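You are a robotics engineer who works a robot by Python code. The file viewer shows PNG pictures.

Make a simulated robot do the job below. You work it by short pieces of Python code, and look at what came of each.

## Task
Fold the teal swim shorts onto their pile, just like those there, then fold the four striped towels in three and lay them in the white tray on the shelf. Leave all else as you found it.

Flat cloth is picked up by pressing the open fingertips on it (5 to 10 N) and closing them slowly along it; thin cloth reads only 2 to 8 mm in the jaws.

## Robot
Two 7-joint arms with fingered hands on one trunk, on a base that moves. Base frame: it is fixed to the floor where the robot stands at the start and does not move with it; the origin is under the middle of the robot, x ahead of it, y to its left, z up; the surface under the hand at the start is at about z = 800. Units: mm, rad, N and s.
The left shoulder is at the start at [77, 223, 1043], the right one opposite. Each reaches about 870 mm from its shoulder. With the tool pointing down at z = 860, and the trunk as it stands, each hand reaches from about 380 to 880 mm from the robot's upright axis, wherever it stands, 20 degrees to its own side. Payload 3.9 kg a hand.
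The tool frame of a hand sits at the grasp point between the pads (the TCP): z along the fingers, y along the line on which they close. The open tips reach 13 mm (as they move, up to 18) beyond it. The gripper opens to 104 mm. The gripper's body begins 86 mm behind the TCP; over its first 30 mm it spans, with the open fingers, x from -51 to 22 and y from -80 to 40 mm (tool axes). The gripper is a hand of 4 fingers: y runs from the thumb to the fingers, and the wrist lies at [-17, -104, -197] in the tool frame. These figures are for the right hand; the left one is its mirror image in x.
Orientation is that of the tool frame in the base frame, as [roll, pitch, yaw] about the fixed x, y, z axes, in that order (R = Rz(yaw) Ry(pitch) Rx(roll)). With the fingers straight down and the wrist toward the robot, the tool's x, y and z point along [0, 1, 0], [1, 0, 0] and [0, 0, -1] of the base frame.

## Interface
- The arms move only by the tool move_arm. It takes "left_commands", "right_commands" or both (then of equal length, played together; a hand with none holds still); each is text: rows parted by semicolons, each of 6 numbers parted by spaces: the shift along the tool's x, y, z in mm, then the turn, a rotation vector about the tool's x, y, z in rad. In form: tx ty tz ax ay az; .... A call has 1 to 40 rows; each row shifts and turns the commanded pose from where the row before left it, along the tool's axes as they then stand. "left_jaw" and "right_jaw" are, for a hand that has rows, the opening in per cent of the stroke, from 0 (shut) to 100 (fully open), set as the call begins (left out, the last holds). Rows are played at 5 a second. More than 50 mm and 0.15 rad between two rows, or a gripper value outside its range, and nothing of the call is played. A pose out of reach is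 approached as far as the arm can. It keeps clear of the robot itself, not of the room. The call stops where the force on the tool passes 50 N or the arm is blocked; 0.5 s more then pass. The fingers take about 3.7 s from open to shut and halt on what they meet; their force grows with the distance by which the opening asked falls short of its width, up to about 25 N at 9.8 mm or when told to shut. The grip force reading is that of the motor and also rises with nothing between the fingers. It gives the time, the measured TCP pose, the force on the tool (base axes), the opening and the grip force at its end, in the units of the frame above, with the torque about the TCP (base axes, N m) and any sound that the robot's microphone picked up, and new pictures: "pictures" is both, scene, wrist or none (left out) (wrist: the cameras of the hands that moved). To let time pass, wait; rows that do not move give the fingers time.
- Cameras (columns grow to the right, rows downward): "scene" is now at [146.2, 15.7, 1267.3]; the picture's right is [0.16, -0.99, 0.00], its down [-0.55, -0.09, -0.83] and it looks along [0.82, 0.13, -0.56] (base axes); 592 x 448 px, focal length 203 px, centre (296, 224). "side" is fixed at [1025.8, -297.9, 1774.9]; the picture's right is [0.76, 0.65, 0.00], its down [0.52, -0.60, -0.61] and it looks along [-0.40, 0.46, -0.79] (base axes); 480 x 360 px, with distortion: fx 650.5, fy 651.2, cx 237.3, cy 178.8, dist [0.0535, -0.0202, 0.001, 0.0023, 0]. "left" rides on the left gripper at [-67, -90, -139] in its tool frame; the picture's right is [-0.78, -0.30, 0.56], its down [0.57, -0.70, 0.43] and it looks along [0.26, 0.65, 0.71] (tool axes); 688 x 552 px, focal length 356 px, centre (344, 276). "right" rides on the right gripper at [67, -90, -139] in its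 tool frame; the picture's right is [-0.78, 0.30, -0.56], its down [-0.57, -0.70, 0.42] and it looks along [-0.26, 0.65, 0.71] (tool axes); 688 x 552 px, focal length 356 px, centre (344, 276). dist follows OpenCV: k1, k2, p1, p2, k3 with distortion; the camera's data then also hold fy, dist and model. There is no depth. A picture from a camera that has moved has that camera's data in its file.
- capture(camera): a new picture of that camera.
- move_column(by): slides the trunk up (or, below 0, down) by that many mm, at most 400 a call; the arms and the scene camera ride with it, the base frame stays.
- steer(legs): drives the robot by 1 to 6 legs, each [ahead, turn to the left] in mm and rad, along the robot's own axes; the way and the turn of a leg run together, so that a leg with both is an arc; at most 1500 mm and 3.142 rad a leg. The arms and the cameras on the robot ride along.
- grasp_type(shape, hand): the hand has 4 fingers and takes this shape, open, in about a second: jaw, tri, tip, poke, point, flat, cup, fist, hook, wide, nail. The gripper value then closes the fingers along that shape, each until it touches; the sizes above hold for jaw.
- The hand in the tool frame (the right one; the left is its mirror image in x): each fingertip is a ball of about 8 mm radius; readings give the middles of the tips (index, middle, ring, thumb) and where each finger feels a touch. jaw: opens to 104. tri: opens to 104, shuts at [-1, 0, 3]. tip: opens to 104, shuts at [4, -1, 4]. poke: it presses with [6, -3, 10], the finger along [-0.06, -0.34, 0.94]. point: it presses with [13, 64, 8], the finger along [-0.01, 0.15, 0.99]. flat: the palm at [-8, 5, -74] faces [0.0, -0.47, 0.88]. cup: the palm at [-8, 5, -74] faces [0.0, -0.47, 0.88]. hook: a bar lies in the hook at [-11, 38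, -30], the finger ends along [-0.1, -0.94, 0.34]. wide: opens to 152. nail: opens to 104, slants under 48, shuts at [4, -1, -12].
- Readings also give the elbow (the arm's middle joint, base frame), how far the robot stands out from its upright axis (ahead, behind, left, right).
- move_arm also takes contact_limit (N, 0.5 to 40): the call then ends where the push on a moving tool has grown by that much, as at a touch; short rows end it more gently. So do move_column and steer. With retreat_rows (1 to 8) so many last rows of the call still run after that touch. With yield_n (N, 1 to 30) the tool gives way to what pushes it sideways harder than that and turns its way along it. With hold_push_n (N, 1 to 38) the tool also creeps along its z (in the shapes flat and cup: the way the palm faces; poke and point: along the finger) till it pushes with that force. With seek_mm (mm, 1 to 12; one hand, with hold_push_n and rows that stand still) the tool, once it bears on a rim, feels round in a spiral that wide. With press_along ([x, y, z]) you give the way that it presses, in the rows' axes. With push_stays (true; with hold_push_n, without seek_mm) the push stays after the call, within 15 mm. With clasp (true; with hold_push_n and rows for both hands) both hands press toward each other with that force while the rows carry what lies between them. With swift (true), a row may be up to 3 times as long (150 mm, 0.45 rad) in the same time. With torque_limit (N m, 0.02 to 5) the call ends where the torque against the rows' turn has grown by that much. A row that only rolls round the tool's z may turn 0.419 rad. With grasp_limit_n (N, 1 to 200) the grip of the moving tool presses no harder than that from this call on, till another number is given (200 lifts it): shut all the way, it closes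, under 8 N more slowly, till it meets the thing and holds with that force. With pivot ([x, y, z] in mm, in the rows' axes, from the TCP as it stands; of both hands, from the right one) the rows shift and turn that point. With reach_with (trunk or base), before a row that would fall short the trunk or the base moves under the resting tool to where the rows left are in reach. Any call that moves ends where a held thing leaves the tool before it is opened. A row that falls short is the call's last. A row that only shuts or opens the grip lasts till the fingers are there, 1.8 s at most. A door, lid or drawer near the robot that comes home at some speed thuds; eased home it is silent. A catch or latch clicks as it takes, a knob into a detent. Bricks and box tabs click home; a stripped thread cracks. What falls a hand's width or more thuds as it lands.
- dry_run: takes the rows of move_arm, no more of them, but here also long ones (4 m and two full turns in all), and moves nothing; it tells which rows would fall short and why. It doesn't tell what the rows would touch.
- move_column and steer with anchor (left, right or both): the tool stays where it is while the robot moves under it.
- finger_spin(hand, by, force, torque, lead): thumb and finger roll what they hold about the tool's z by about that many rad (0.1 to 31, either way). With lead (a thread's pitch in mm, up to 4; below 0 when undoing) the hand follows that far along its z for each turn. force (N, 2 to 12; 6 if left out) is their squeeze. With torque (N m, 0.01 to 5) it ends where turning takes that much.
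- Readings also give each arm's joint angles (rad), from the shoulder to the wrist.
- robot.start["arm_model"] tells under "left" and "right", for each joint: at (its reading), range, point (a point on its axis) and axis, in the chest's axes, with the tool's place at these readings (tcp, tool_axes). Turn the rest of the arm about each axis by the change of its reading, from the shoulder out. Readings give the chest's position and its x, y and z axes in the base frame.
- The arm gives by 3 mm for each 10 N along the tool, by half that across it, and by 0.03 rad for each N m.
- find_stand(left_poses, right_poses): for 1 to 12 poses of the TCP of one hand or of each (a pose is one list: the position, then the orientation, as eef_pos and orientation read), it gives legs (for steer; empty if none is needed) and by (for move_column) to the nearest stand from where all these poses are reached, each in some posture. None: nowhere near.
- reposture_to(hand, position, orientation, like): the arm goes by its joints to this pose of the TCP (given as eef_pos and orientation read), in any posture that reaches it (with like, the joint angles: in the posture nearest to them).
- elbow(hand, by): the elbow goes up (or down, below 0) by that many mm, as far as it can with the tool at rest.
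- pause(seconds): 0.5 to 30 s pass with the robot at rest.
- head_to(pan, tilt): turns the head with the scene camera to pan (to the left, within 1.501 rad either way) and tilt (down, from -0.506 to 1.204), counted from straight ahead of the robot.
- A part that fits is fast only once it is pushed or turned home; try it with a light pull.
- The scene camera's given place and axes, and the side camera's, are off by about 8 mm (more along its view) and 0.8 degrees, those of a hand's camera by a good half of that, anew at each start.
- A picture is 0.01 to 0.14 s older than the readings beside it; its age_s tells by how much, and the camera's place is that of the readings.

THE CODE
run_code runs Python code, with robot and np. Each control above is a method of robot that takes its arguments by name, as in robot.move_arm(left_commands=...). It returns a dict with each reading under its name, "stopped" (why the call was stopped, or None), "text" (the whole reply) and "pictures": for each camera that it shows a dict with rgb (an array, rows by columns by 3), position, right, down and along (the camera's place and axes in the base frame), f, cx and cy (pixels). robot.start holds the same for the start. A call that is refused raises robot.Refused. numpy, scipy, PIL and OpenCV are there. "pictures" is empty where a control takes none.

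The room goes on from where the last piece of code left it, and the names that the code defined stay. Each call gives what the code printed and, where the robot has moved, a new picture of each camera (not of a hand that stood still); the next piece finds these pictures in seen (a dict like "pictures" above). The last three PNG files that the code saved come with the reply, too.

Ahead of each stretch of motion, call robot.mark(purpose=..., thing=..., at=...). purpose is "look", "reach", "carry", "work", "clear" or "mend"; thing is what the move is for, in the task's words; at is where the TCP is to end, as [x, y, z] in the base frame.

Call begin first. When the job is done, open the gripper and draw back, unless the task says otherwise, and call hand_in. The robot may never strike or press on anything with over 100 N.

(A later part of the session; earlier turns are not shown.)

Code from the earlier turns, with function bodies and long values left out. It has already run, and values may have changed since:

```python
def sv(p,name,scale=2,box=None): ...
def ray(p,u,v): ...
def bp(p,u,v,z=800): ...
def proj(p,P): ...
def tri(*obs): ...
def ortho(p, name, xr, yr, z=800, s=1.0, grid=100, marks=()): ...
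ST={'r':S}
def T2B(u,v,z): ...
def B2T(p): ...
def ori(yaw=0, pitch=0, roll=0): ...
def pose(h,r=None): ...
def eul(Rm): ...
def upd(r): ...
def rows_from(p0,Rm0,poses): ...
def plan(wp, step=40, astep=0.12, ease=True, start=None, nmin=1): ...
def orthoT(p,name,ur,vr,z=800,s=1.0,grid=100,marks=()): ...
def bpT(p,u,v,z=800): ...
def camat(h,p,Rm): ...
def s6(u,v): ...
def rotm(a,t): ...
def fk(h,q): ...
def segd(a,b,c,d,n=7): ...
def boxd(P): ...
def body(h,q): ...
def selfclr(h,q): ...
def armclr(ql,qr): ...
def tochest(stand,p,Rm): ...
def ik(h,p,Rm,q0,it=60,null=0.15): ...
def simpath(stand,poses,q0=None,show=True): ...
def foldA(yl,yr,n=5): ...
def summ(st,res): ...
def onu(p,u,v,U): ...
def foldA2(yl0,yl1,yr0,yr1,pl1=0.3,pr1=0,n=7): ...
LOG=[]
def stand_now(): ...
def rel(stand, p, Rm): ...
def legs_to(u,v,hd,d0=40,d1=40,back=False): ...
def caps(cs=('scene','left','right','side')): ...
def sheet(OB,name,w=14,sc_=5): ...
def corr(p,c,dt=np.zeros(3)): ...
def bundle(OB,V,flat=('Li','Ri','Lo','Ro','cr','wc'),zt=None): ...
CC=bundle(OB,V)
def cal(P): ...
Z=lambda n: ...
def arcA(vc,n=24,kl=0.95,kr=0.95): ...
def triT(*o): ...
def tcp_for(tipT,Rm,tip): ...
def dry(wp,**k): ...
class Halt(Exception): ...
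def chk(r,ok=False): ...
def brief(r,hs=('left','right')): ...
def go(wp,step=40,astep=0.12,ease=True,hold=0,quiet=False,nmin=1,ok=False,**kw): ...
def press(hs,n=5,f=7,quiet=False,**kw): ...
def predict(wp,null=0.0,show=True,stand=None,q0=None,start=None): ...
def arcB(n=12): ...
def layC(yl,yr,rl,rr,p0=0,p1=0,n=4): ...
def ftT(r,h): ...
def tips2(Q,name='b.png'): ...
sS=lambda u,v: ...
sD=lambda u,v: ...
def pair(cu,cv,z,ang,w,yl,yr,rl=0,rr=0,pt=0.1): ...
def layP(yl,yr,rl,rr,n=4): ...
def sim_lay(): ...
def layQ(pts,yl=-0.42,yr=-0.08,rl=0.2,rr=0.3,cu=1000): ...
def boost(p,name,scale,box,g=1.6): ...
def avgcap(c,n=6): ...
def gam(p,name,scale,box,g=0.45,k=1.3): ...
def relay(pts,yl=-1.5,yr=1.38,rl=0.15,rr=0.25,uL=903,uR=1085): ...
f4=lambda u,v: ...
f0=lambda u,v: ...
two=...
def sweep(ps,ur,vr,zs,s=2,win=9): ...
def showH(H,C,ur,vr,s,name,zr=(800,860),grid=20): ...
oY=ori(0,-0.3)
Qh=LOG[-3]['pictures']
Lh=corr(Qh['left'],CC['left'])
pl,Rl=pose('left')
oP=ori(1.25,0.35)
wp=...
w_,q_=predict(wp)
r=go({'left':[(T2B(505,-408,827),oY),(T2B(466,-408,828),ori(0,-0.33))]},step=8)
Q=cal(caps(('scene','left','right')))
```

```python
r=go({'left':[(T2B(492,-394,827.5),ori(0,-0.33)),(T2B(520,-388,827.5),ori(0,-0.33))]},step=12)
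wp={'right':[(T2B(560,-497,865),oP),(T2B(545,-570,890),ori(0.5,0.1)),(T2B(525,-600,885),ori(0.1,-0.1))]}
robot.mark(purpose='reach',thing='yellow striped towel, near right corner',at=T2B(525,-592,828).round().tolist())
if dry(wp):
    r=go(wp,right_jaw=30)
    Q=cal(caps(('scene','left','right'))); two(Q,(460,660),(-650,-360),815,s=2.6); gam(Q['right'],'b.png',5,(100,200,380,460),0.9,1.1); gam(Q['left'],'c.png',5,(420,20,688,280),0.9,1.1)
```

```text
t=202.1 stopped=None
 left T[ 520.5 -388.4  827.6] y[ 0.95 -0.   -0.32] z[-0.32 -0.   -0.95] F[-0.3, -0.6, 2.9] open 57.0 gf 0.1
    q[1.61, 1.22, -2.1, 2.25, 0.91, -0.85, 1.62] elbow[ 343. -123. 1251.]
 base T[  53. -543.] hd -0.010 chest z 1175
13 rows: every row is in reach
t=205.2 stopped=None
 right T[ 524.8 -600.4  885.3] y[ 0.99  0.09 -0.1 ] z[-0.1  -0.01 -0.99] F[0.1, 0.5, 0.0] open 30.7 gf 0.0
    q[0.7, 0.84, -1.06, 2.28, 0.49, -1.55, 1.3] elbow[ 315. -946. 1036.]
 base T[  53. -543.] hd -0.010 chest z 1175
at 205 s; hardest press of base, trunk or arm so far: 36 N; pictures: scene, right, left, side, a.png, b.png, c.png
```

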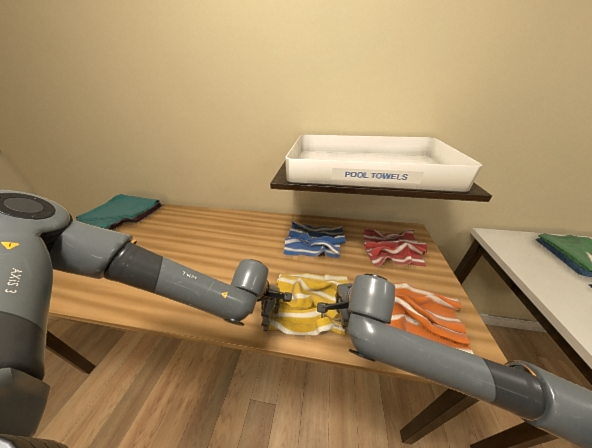

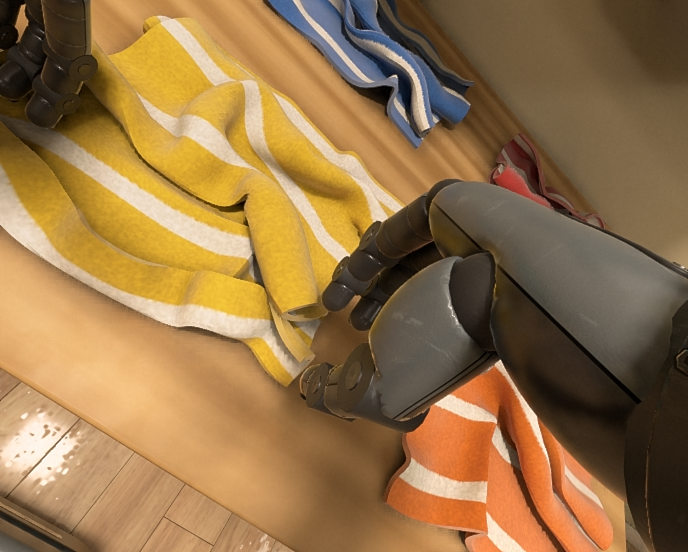

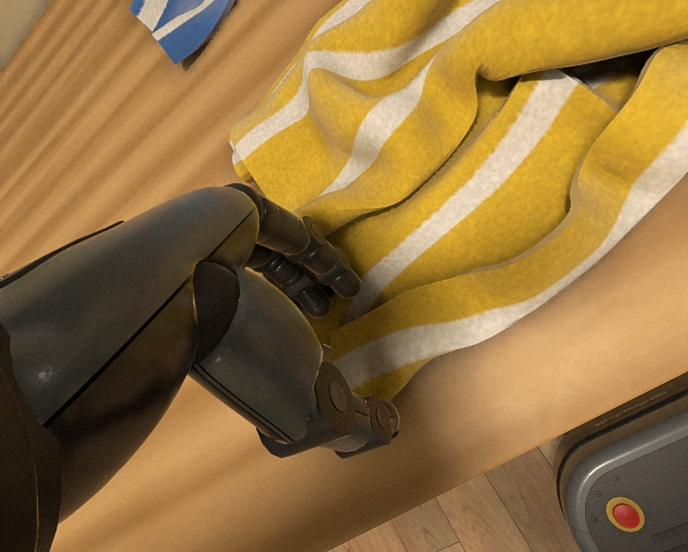

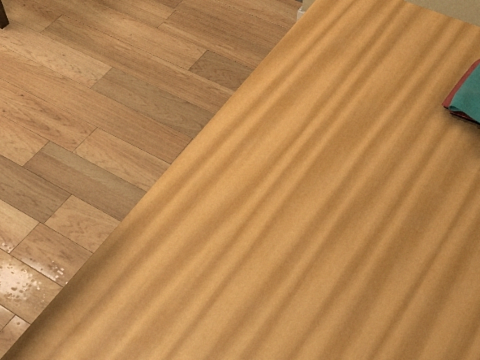

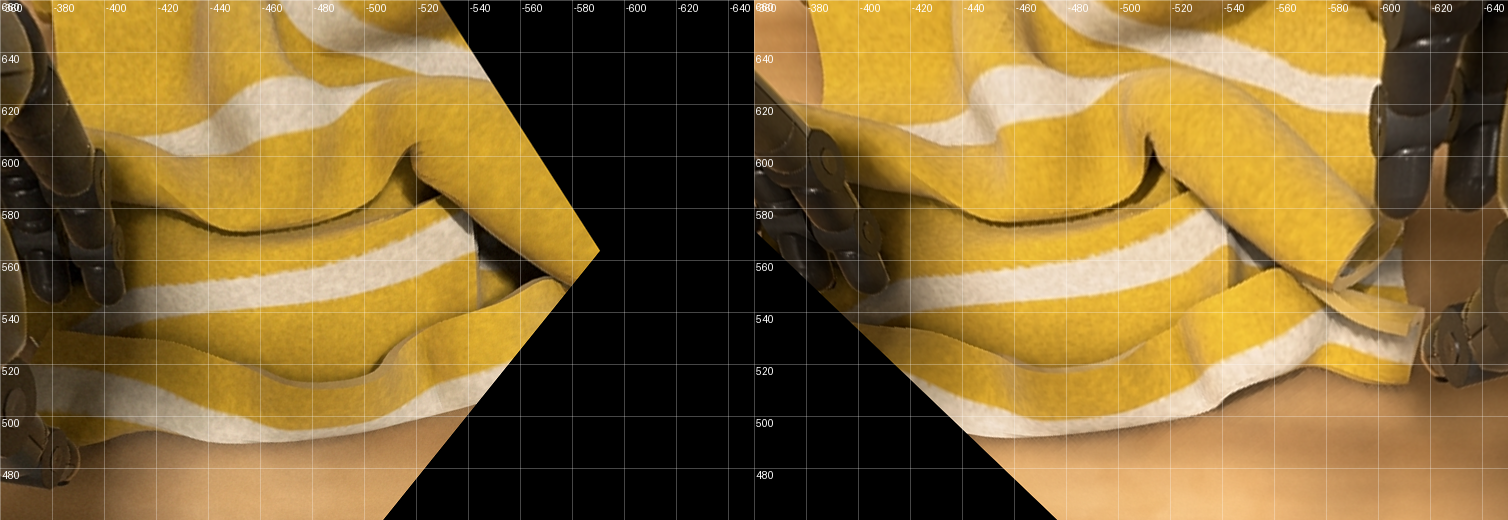

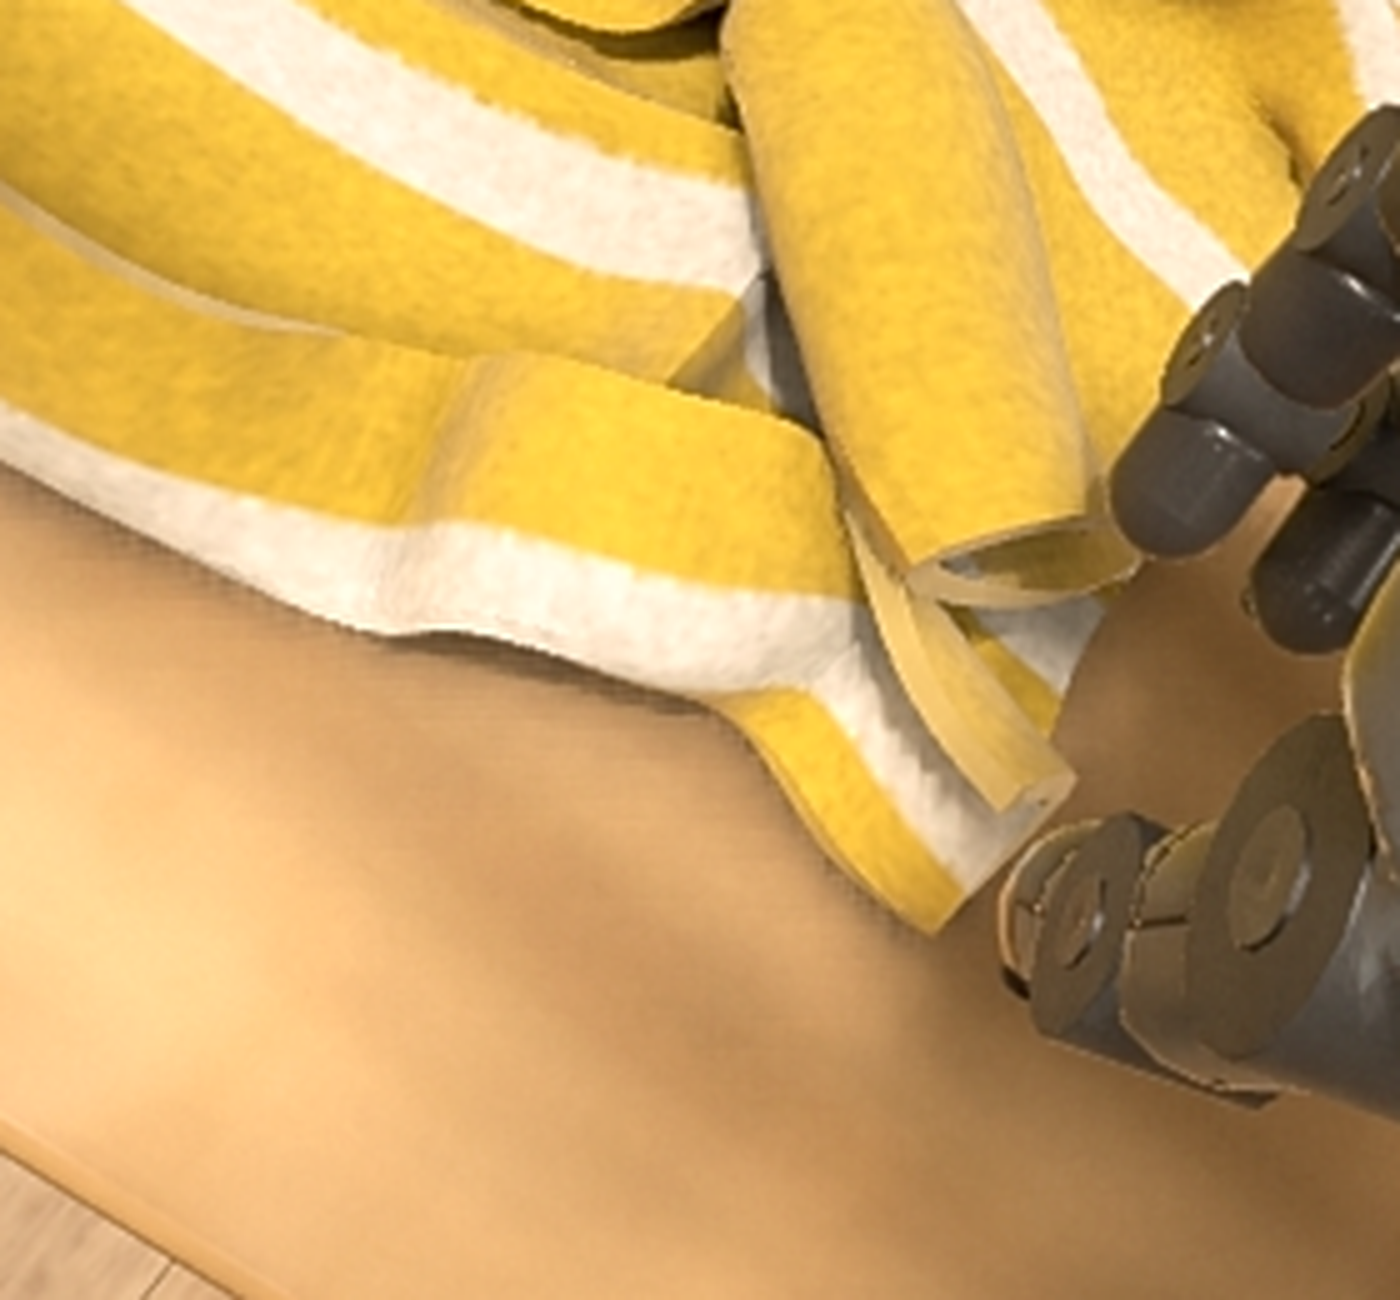

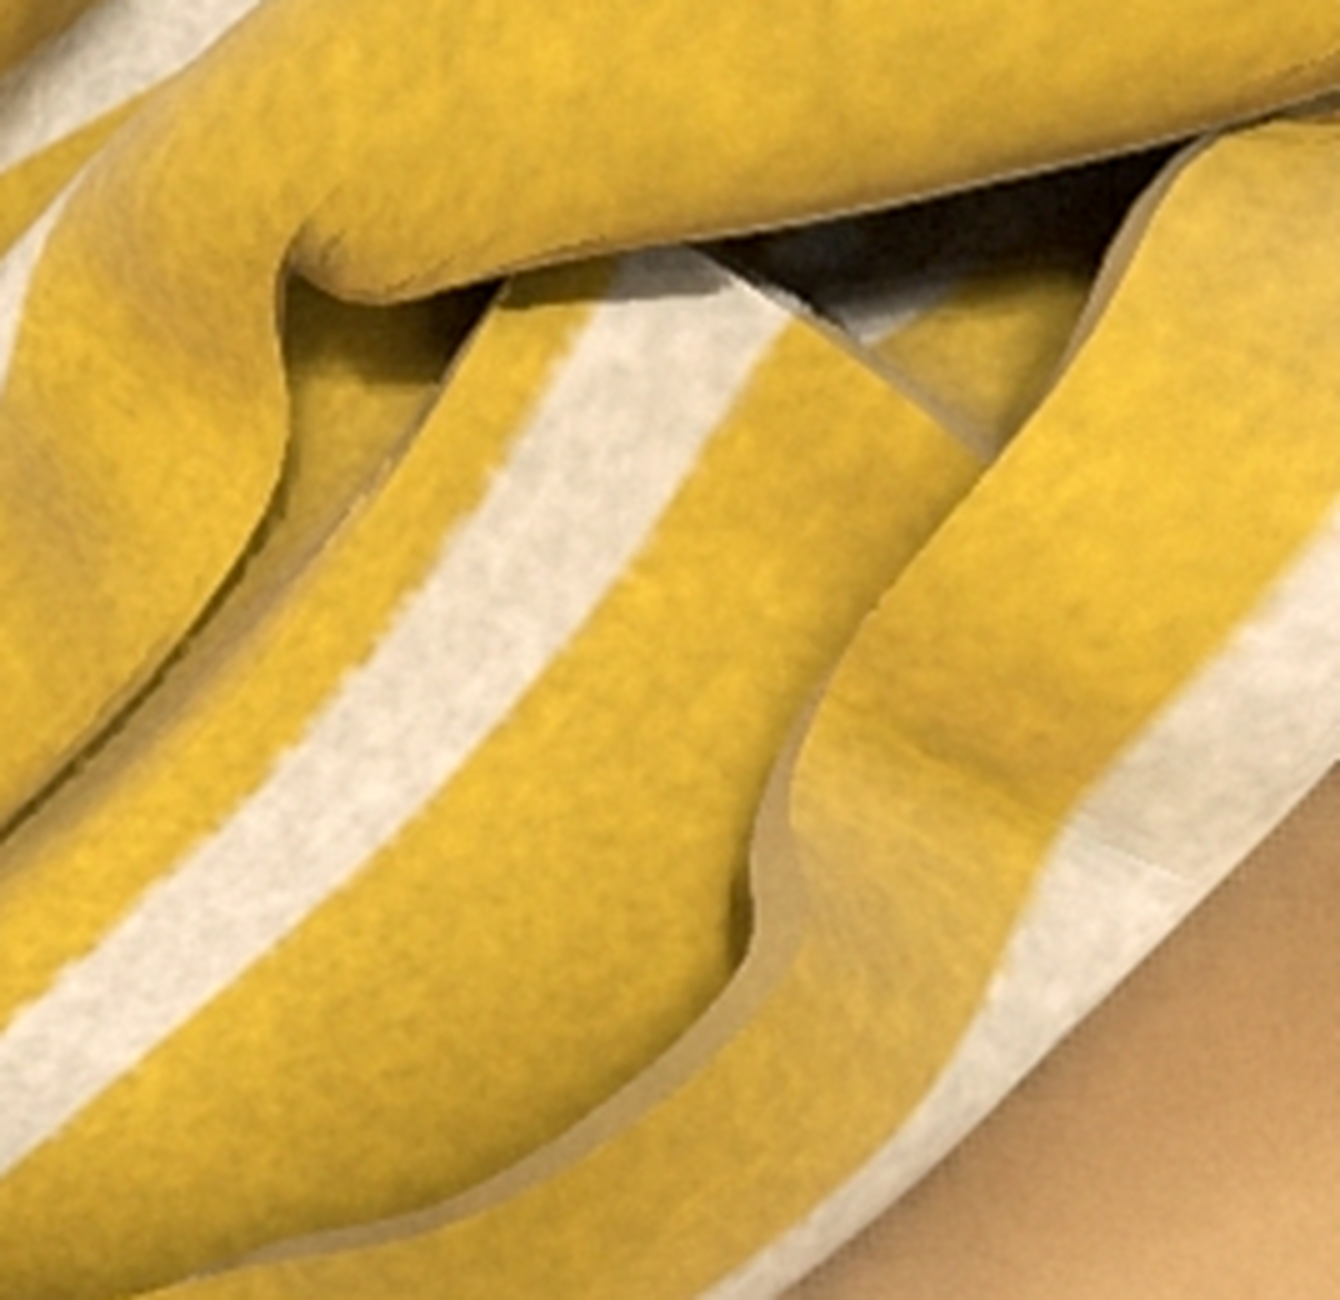

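```python
import inspect
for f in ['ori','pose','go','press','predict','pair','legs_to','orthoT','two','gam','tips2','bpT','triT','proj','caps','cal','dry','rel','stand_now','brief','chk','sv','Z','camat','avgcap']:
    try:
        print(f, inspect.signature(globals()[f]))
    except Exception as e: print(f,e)
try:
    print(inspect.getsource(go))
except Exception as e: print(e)
Q=cal(caps(['scene','left','right']))
sv(Q['scene']['rgb'],'s.png') if False else None
print(Q.keys())
print(B2T(pose('left')[0]),B2T(pose('right')[0]))
gam(Q['scene'],'s.png',2); gam(Q['left'],'l.png',1.5); gam(Q['right'],'r.png',1.5)
```

```text
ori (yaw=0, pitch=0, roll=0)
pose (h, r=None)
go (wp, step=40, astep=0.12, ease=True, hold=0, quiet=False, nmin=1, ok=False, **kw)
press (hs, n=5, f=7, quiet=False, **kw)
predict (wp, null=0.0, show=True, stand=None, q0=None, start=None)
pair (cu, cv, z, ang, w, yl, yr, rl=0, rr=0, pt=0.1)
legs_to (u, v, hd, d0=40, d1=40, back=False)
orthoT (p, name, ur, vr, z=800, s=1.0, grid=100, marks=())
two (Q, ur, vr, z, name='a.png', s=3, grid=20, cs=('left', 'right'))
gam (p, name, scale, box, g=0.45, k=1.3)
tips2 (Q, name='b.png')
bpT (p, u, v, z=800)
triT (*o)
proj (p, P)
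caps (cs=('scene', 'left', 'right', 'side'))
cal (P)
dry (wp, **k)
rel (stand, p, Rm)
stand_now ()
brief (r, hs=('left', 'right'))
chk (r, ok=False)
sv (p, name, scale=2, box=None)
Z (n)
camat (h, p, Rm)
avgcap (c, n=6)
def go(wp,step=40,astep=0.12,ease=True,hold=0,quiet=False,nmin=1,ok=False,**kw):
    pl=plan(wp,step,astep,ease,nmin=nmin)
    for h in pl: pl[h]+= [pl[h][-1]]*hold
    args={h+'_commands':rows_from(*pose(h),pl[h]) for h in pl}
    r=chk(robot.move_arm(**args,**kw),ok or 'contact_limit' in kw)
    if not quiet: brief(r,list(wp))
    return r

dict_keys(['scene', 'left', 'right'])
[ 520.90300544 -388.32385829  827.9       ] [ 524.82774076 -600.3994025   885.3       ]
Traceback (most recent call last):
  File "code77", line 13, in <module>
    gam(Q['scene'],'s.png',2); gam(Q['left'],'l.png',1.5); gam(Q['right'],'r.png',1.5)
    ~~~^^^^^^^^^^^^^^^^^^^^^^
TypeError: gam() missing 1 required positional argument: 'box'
at 205 s; hardest press of base, trunk or arm so far: 36 N; pictures: none, as the robot has not moved
```

```python
gam(Q['scene'],'s.png',2,(0,0,592,448),g=0.8,k=1.0); gam(Q['left'],'l.png',1.5,(0,0,688,552),g=0.8,k=1.0); gam(Q['right'],'r.png',1.5,(0,0,688,552),g=0.8,k=1.0)
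```

```text
at 205 s; hardest press of base, trunk or arm so far: 36 N; pictures: s.png, l.png, r.png
```

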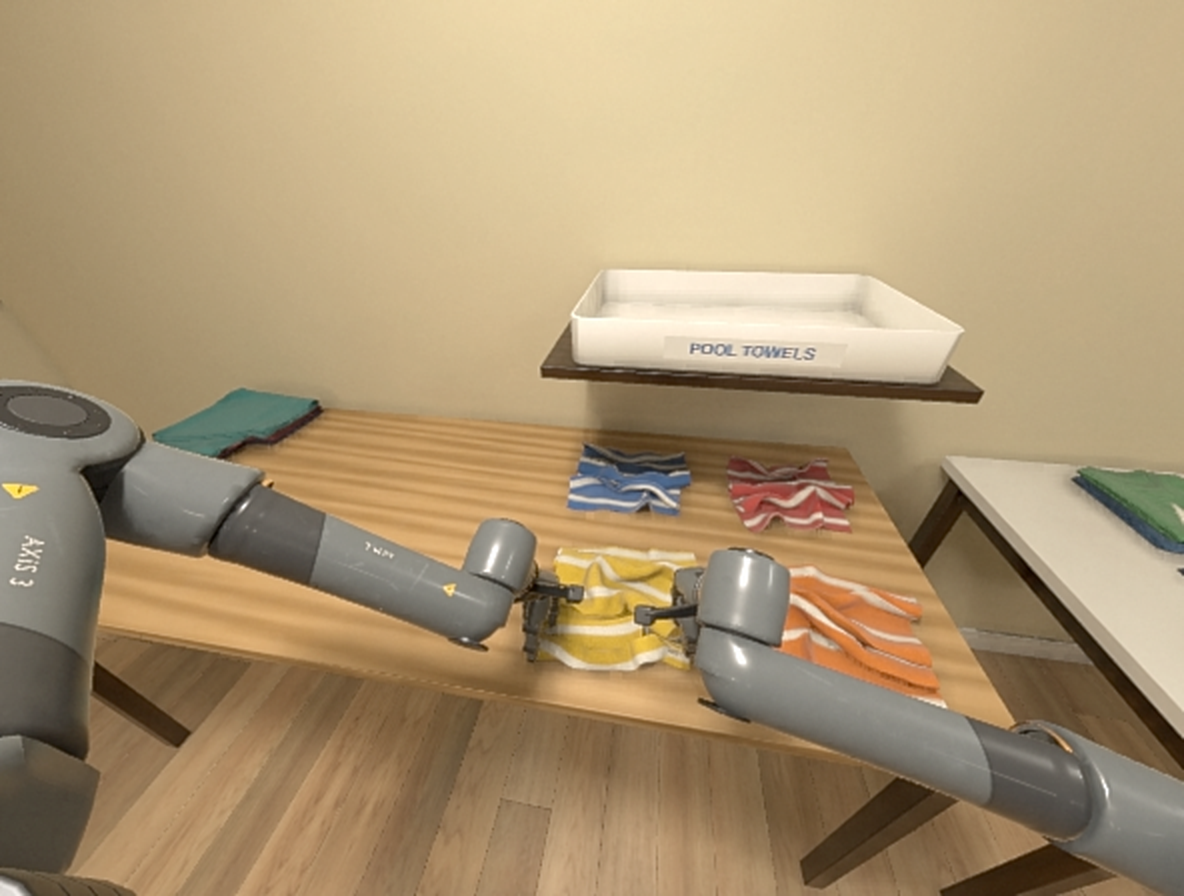

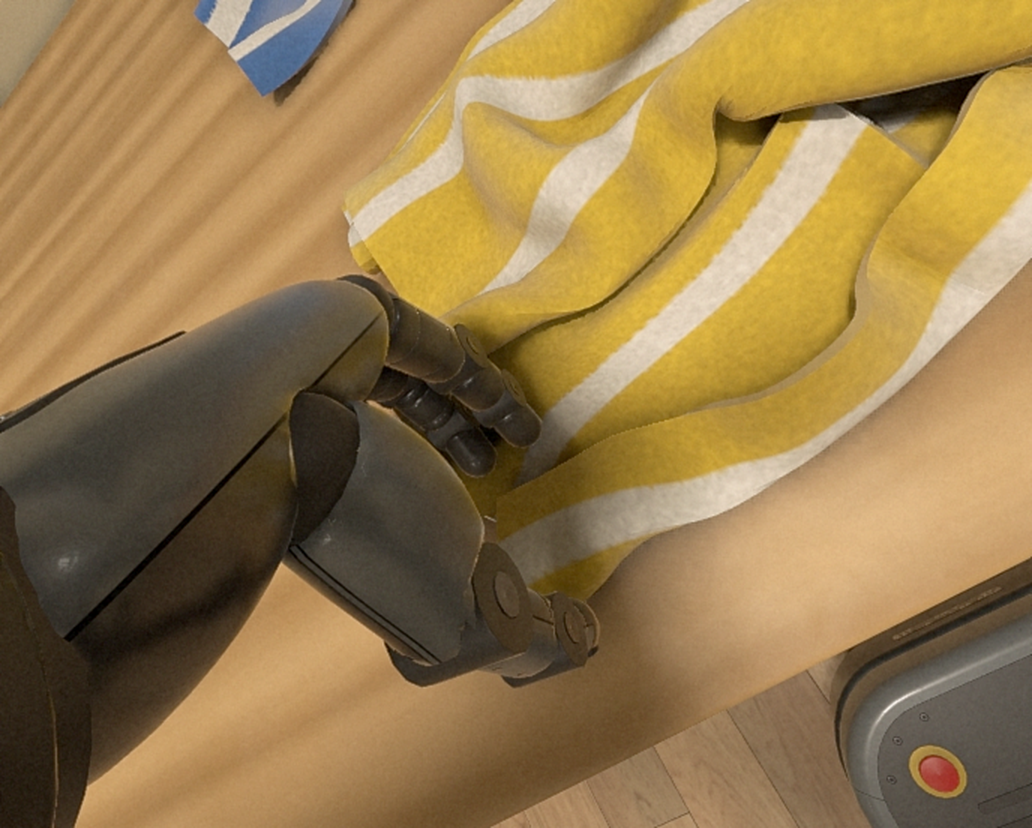

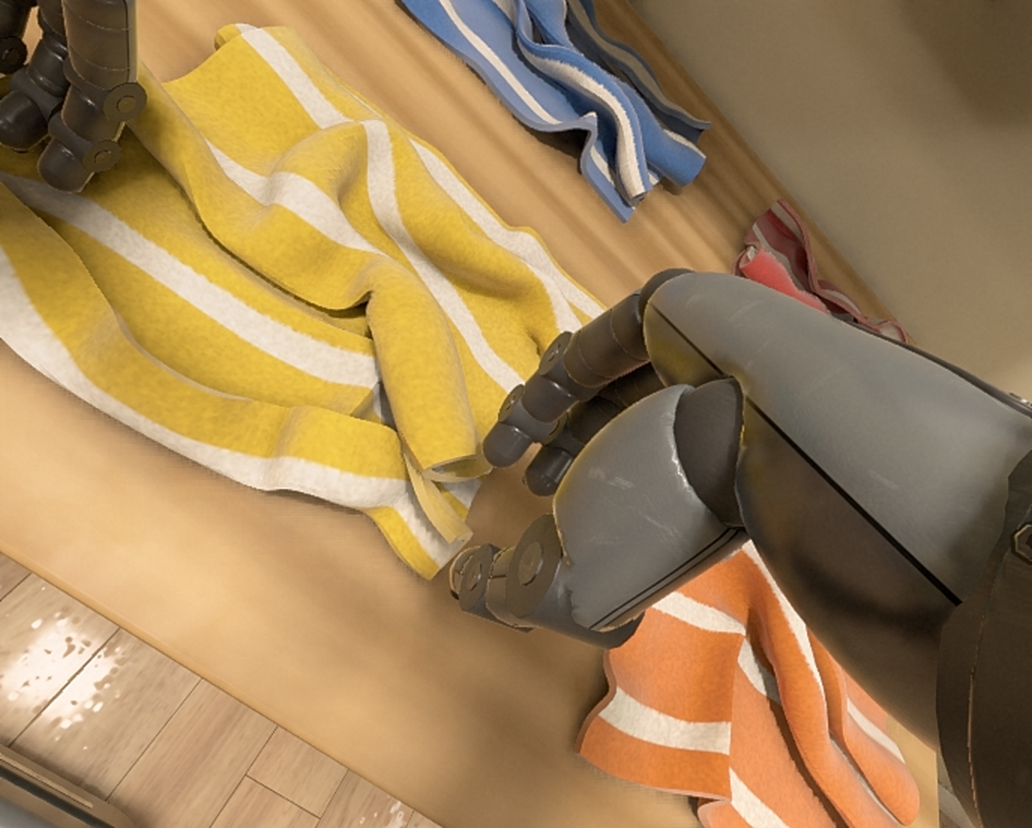

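```python
Q=cal({c:avgcap(c) for c in ['scene','left','right']})
two(Q,(470,620),(-640,-460),825,'a.png',s=4,grid=20)
gam(Q['right'],'r.png',5,(180,190,380,400),g=0.7,k=1.0)
gam(Q['left'],'l.png',5,(500,0,688,220),g=0.7,k=1.0)
for c in Q: print(c,B2T(Q[c]['position']).round())
```

```text
scene [ 191. -530. 1412.]
left [ 480. -451.  987.]
right [ 442. -549. 1031.]
at 205 s; hardest press of base, trunk or arm so far: 36 N; pictures: a.png, r.png, l.png
```

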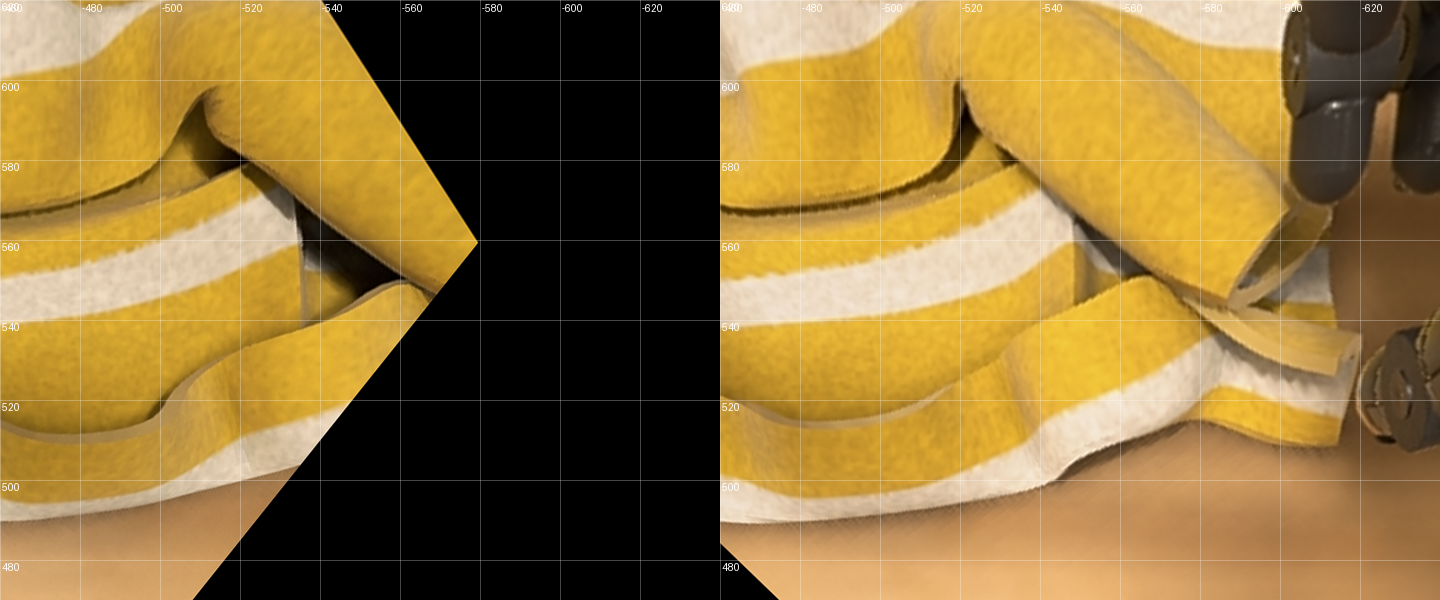

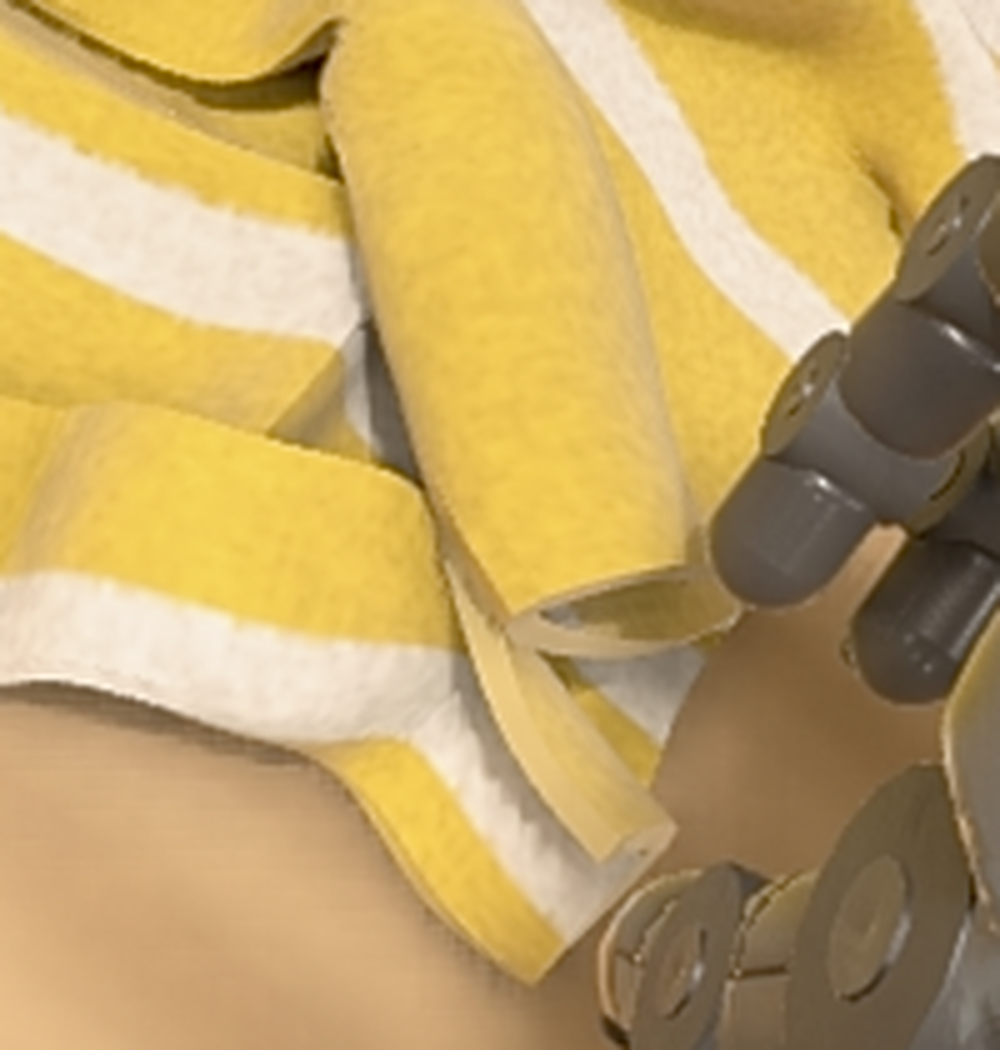

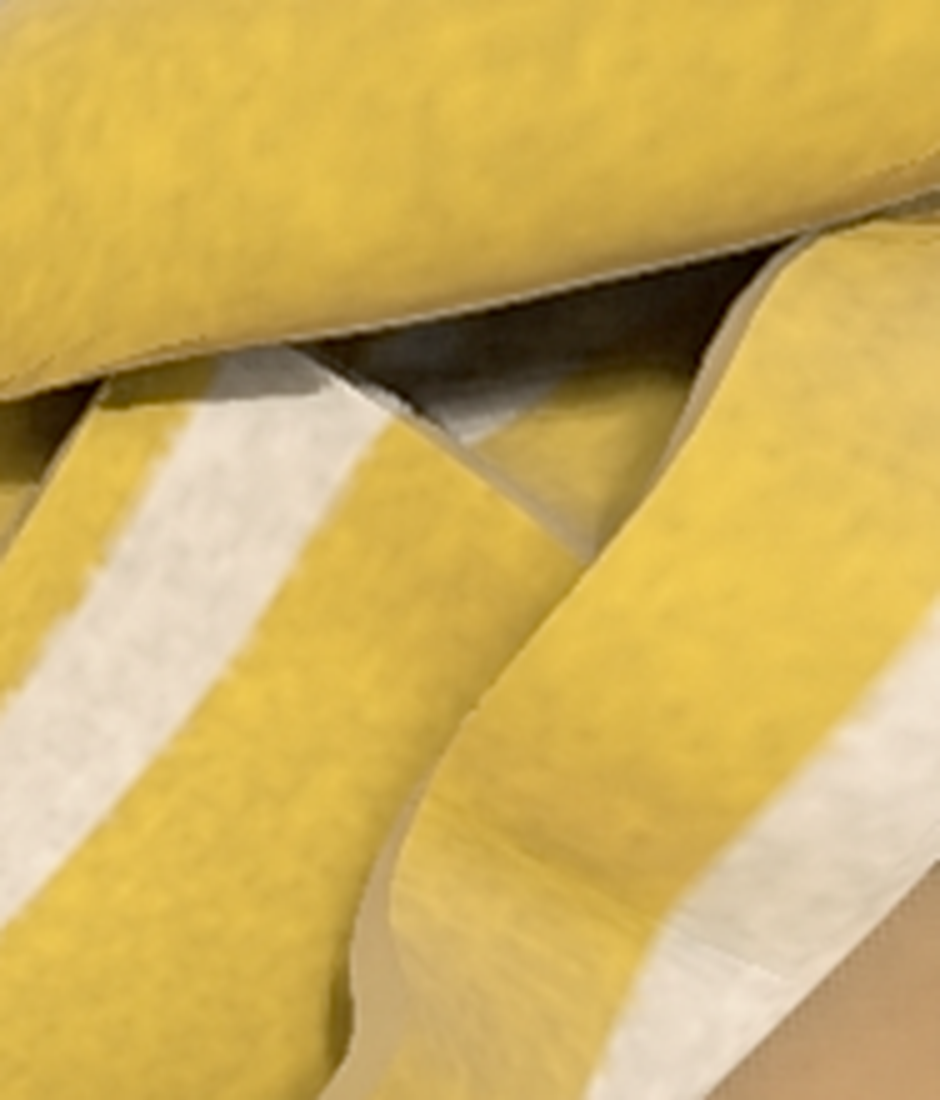

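```python
R=ori(0.0,-0.05)
wp={'right':[(T2B(525,-627,850),R),(T2B(525,-625,828),R),(T2B(525,-599,824),R)]}
predict(wp)
robot.mark(purpose='reach',thing='yellow striped towel',at=T2B(525,-599,824).tolist())
r=go(wp,step=14,contact_limit=6)
Q=cal(caps(['scene','left','right']))
gam(Q['right'],'r.png',5,(200,250,420,460),g=0.6,k=1.1)
gam(Q['left'],'l.png',1.5,(0,0,688,552),g=0.7,k=1.0)
```

```text
{'err': 0.0, 'elbz': 1008.76, 'self': 150.33, 'arms': 51.77, 'lim': 0.5, 'q4': 2.28, 'shelf': 281.25, 'wall': 615.0} {'right': ([0.62, 0.79, -1.18, 2.17, 0.26, -1.47, 1.41], [295.0, -937.0, 1009.0])}
t=209.4 stopped=None
 right T[ 525.  -598.7  824. ] y[ 1.    0.01 -0.05] z[-0.05 -0.   -1.  ] F[0.3, 0.1, 0.1] open 30.7 gf 0.1
    q[0.62, 0.79, -1.18, 2.18, 0.26, -1.48, 1.41] elbow[ 297. -937. 1008.]
 base T[  53. -543.] hd -0.010 chest z 1174
at 209 s; hardest press of base, trunk or arm so far: 36 N; pictures: scene, right, side, r.png, l.png
```

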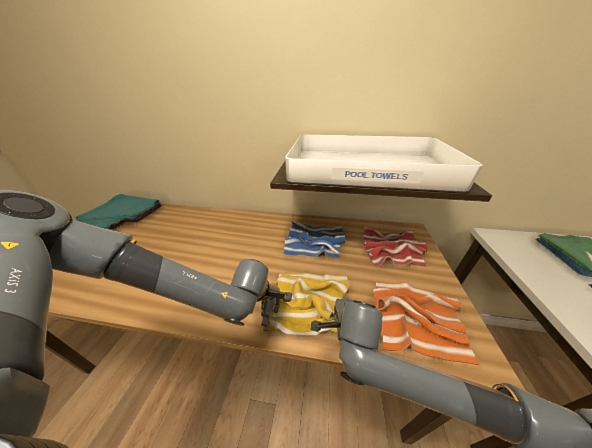

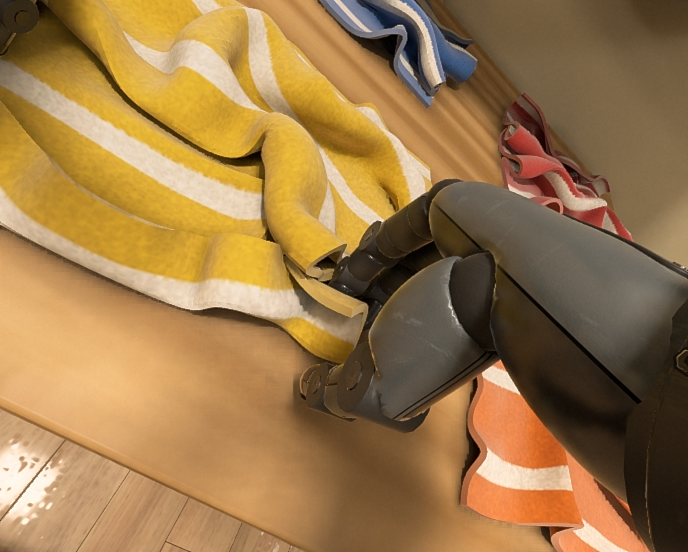

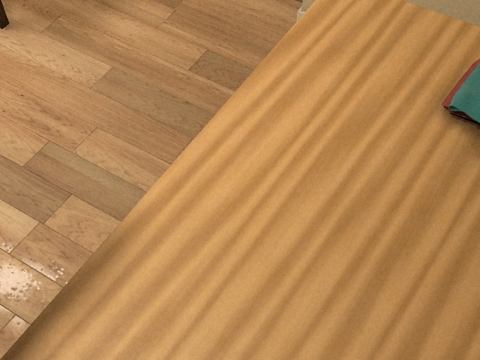

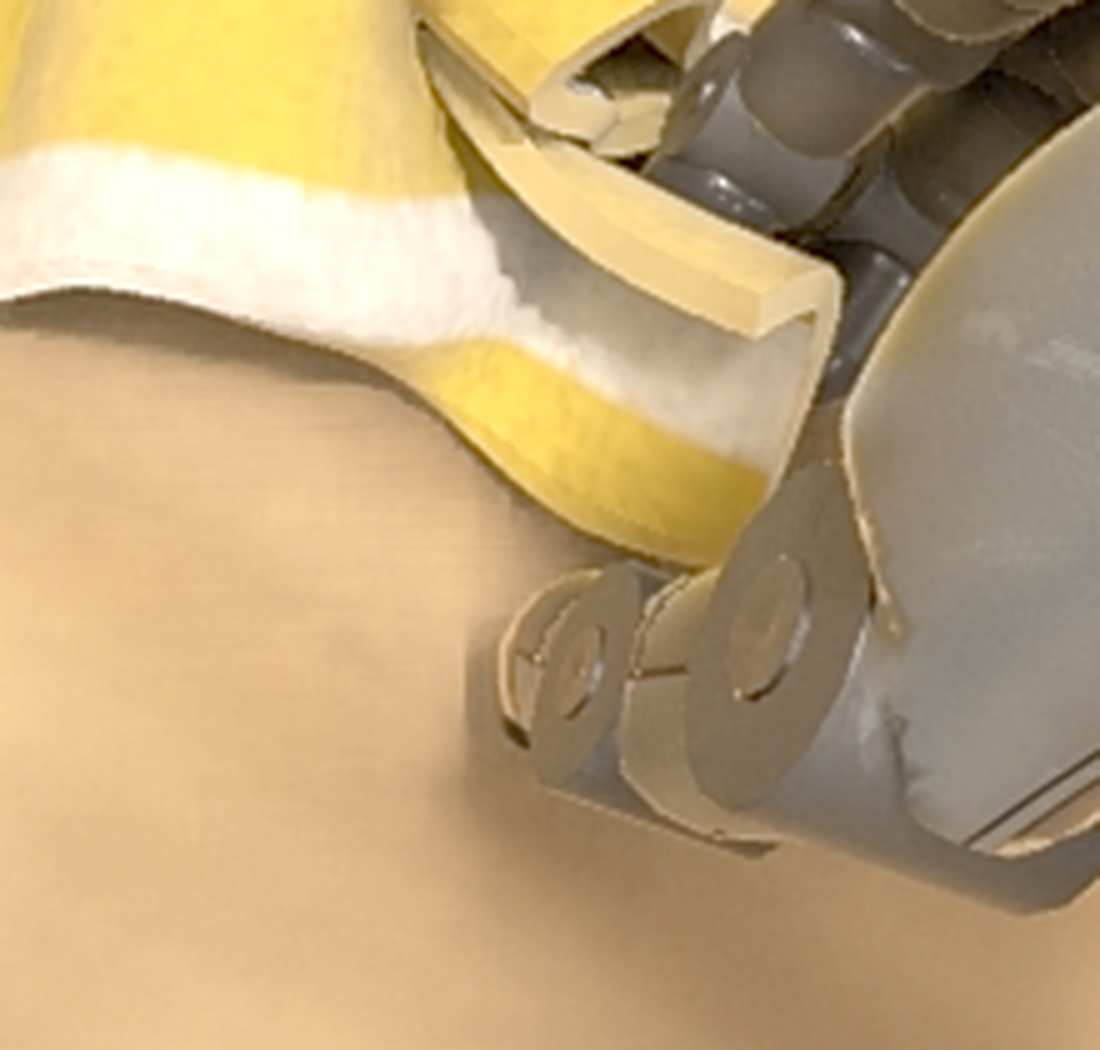

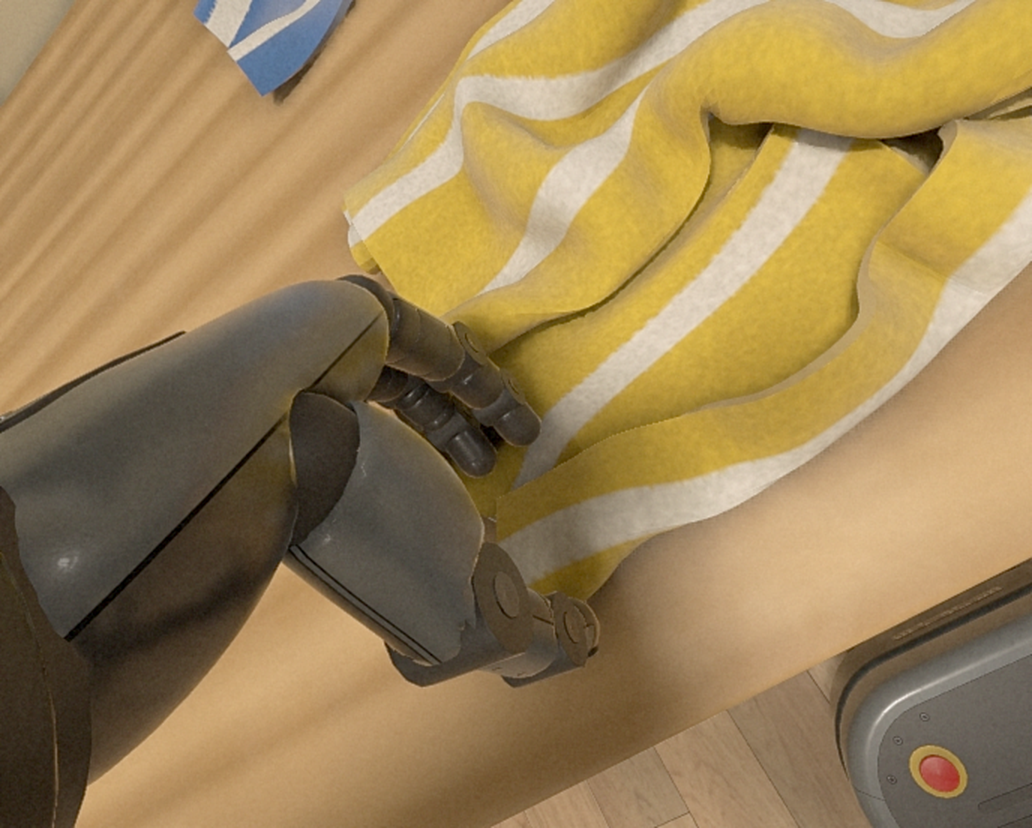

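```python
robot.mark(purpose='work',thing='yellow striped towel',at=T2B(490,-603,865).tolist())
r=chk(robot.move_arm(right_commands=Z(6),right_jaw=0)); brief(r,['right'])
print({k:v for k,v in r.items() if 'touch' in k or 'finger' in k})
R=ori(0.0,0.0)
r=go({'right':[(T2B(512,-600,840),R),(T2B(485,-603,862),R)]},step=15)
Q=cal(caps(['scene','left','right']))
gam(Q['left'],'l.png',1.5,(0,0,688,552),g=0.7,k=1.0)
```

```text
t=212.2 stopped=None
 right T[ 524.8 -598.6  824.1] y[ 1.    0.01 -0.05] z[-0.05 -0.   -1.  ] F[0.3, 0.1, 0.1] open 0.0 gf 25.1
    q[0.62, 0.79, -1.18, 2.18, 0.26, -1.48, 1.41] elbow[ 297. -937. 1008.]
 base T[  53. -543.] hd -0.010 chest z 1174
   left_mean force : [0.77, -0.05, 3.61]
   right_mean force : [0.26, 0.11, 0.12]
{'left_fingertips': [[-10.5, 34.8, 3.8], [10.6, 36.5, 3.9], [33.3, 36.0, -0.1], [0.1, -38.2, 2.6]], 'right_fingertips': [[6.7, 3.8, 4.7], [-11.4, 5.2, 4.6], [-28.7, 0.5, 1.0], [-0.4, -10.9, 3.9]]}
t=213.7 stopped=None
 right T[ 485.6 -602.4  862. ] y[ 1. -0. -0.] z[-0. -0. -1.] F[0.6, 0.3, -0.1] open 0.0 gf 25.3
    q[0.59, 0.84, -1.19, 2.37, 0.19, -1.6, 1.46] elbow[ 287. -951. 1013.]
 base T[  53. -543.] hd -0.010 chest z 1175
at 214 s; hardest press of base, trunk or arm so far: 36 N; pictures: scene, right, side, l.png
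```

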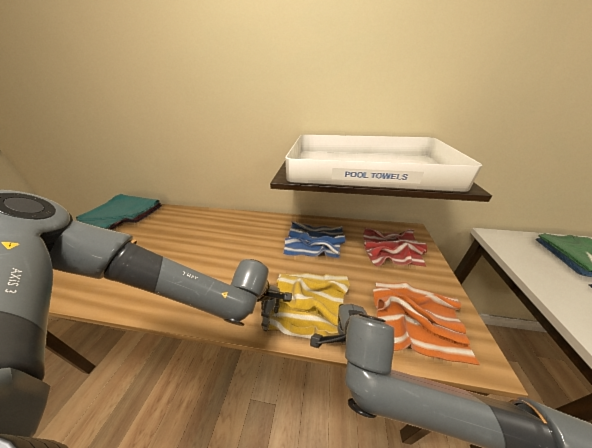

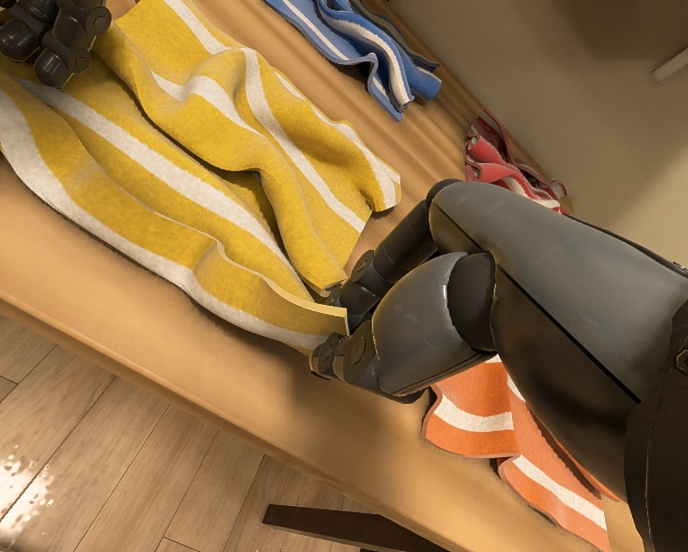

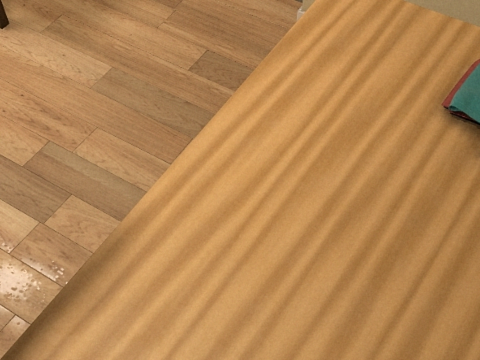

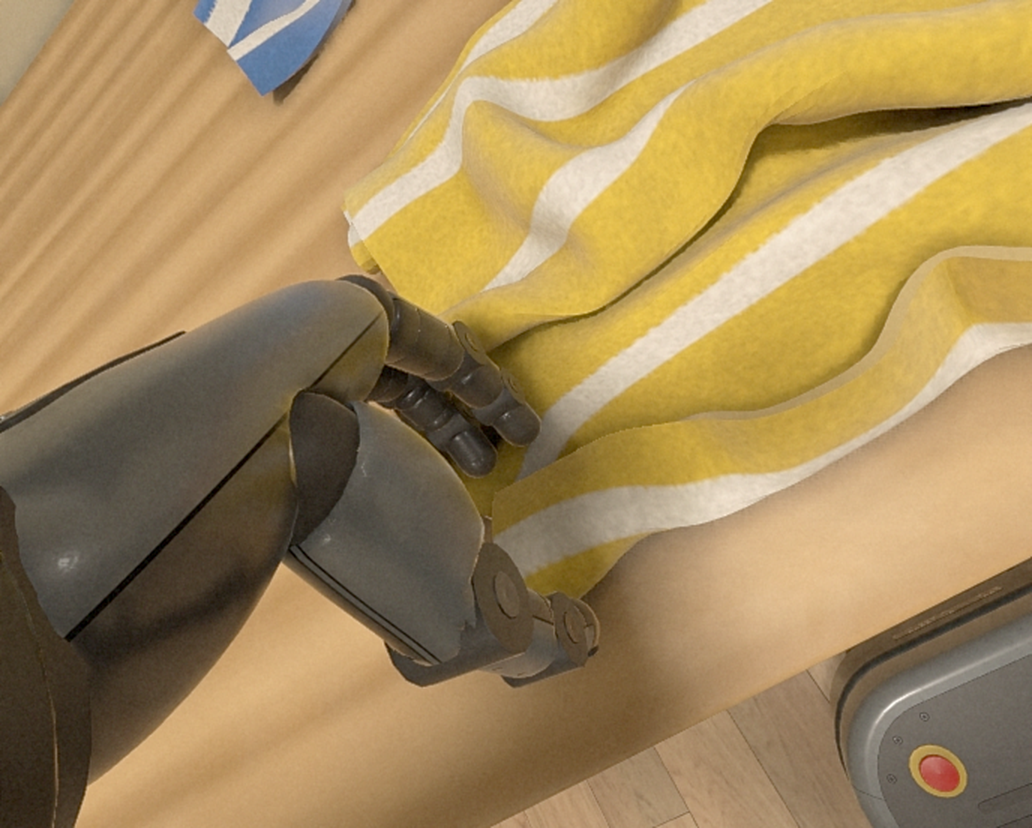

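```python
Q=cal({c:avgcap(c) for c in ['scene','left','right']})
two(Q,(470,590),(-520,-350),820,'a.png',s=4,grid=20)
gam(Q['right'],'r.png',6,(0,0,160,220),g=0.55,k=1.1)
gam(Q['left'],'l.png',6,(290,230,490,420),g=0.55,k=1.1)
for c in Q: print(c,B2T(Q[c]['position']).round())
p,Rm=pose('left')
for t in ST['r']['left_fingertips']: print(B2T(p+Rm@np.array(t)).round(1))
```

```text
scene [ 192. -530. 1412.]
left [ 480. -451.  987.]
right [ 394. -543.  999.]
[ 552.6 -398.9  812.9]
[ 554.3 -377.8  812.3]
[ 555.1 -355.1  816.2]
[ 483.9 -388.1  837.5]
at 214 s; hardest press of base, trunk or arm so far: 36 N; pictures: a.png, r.png, l.png
```

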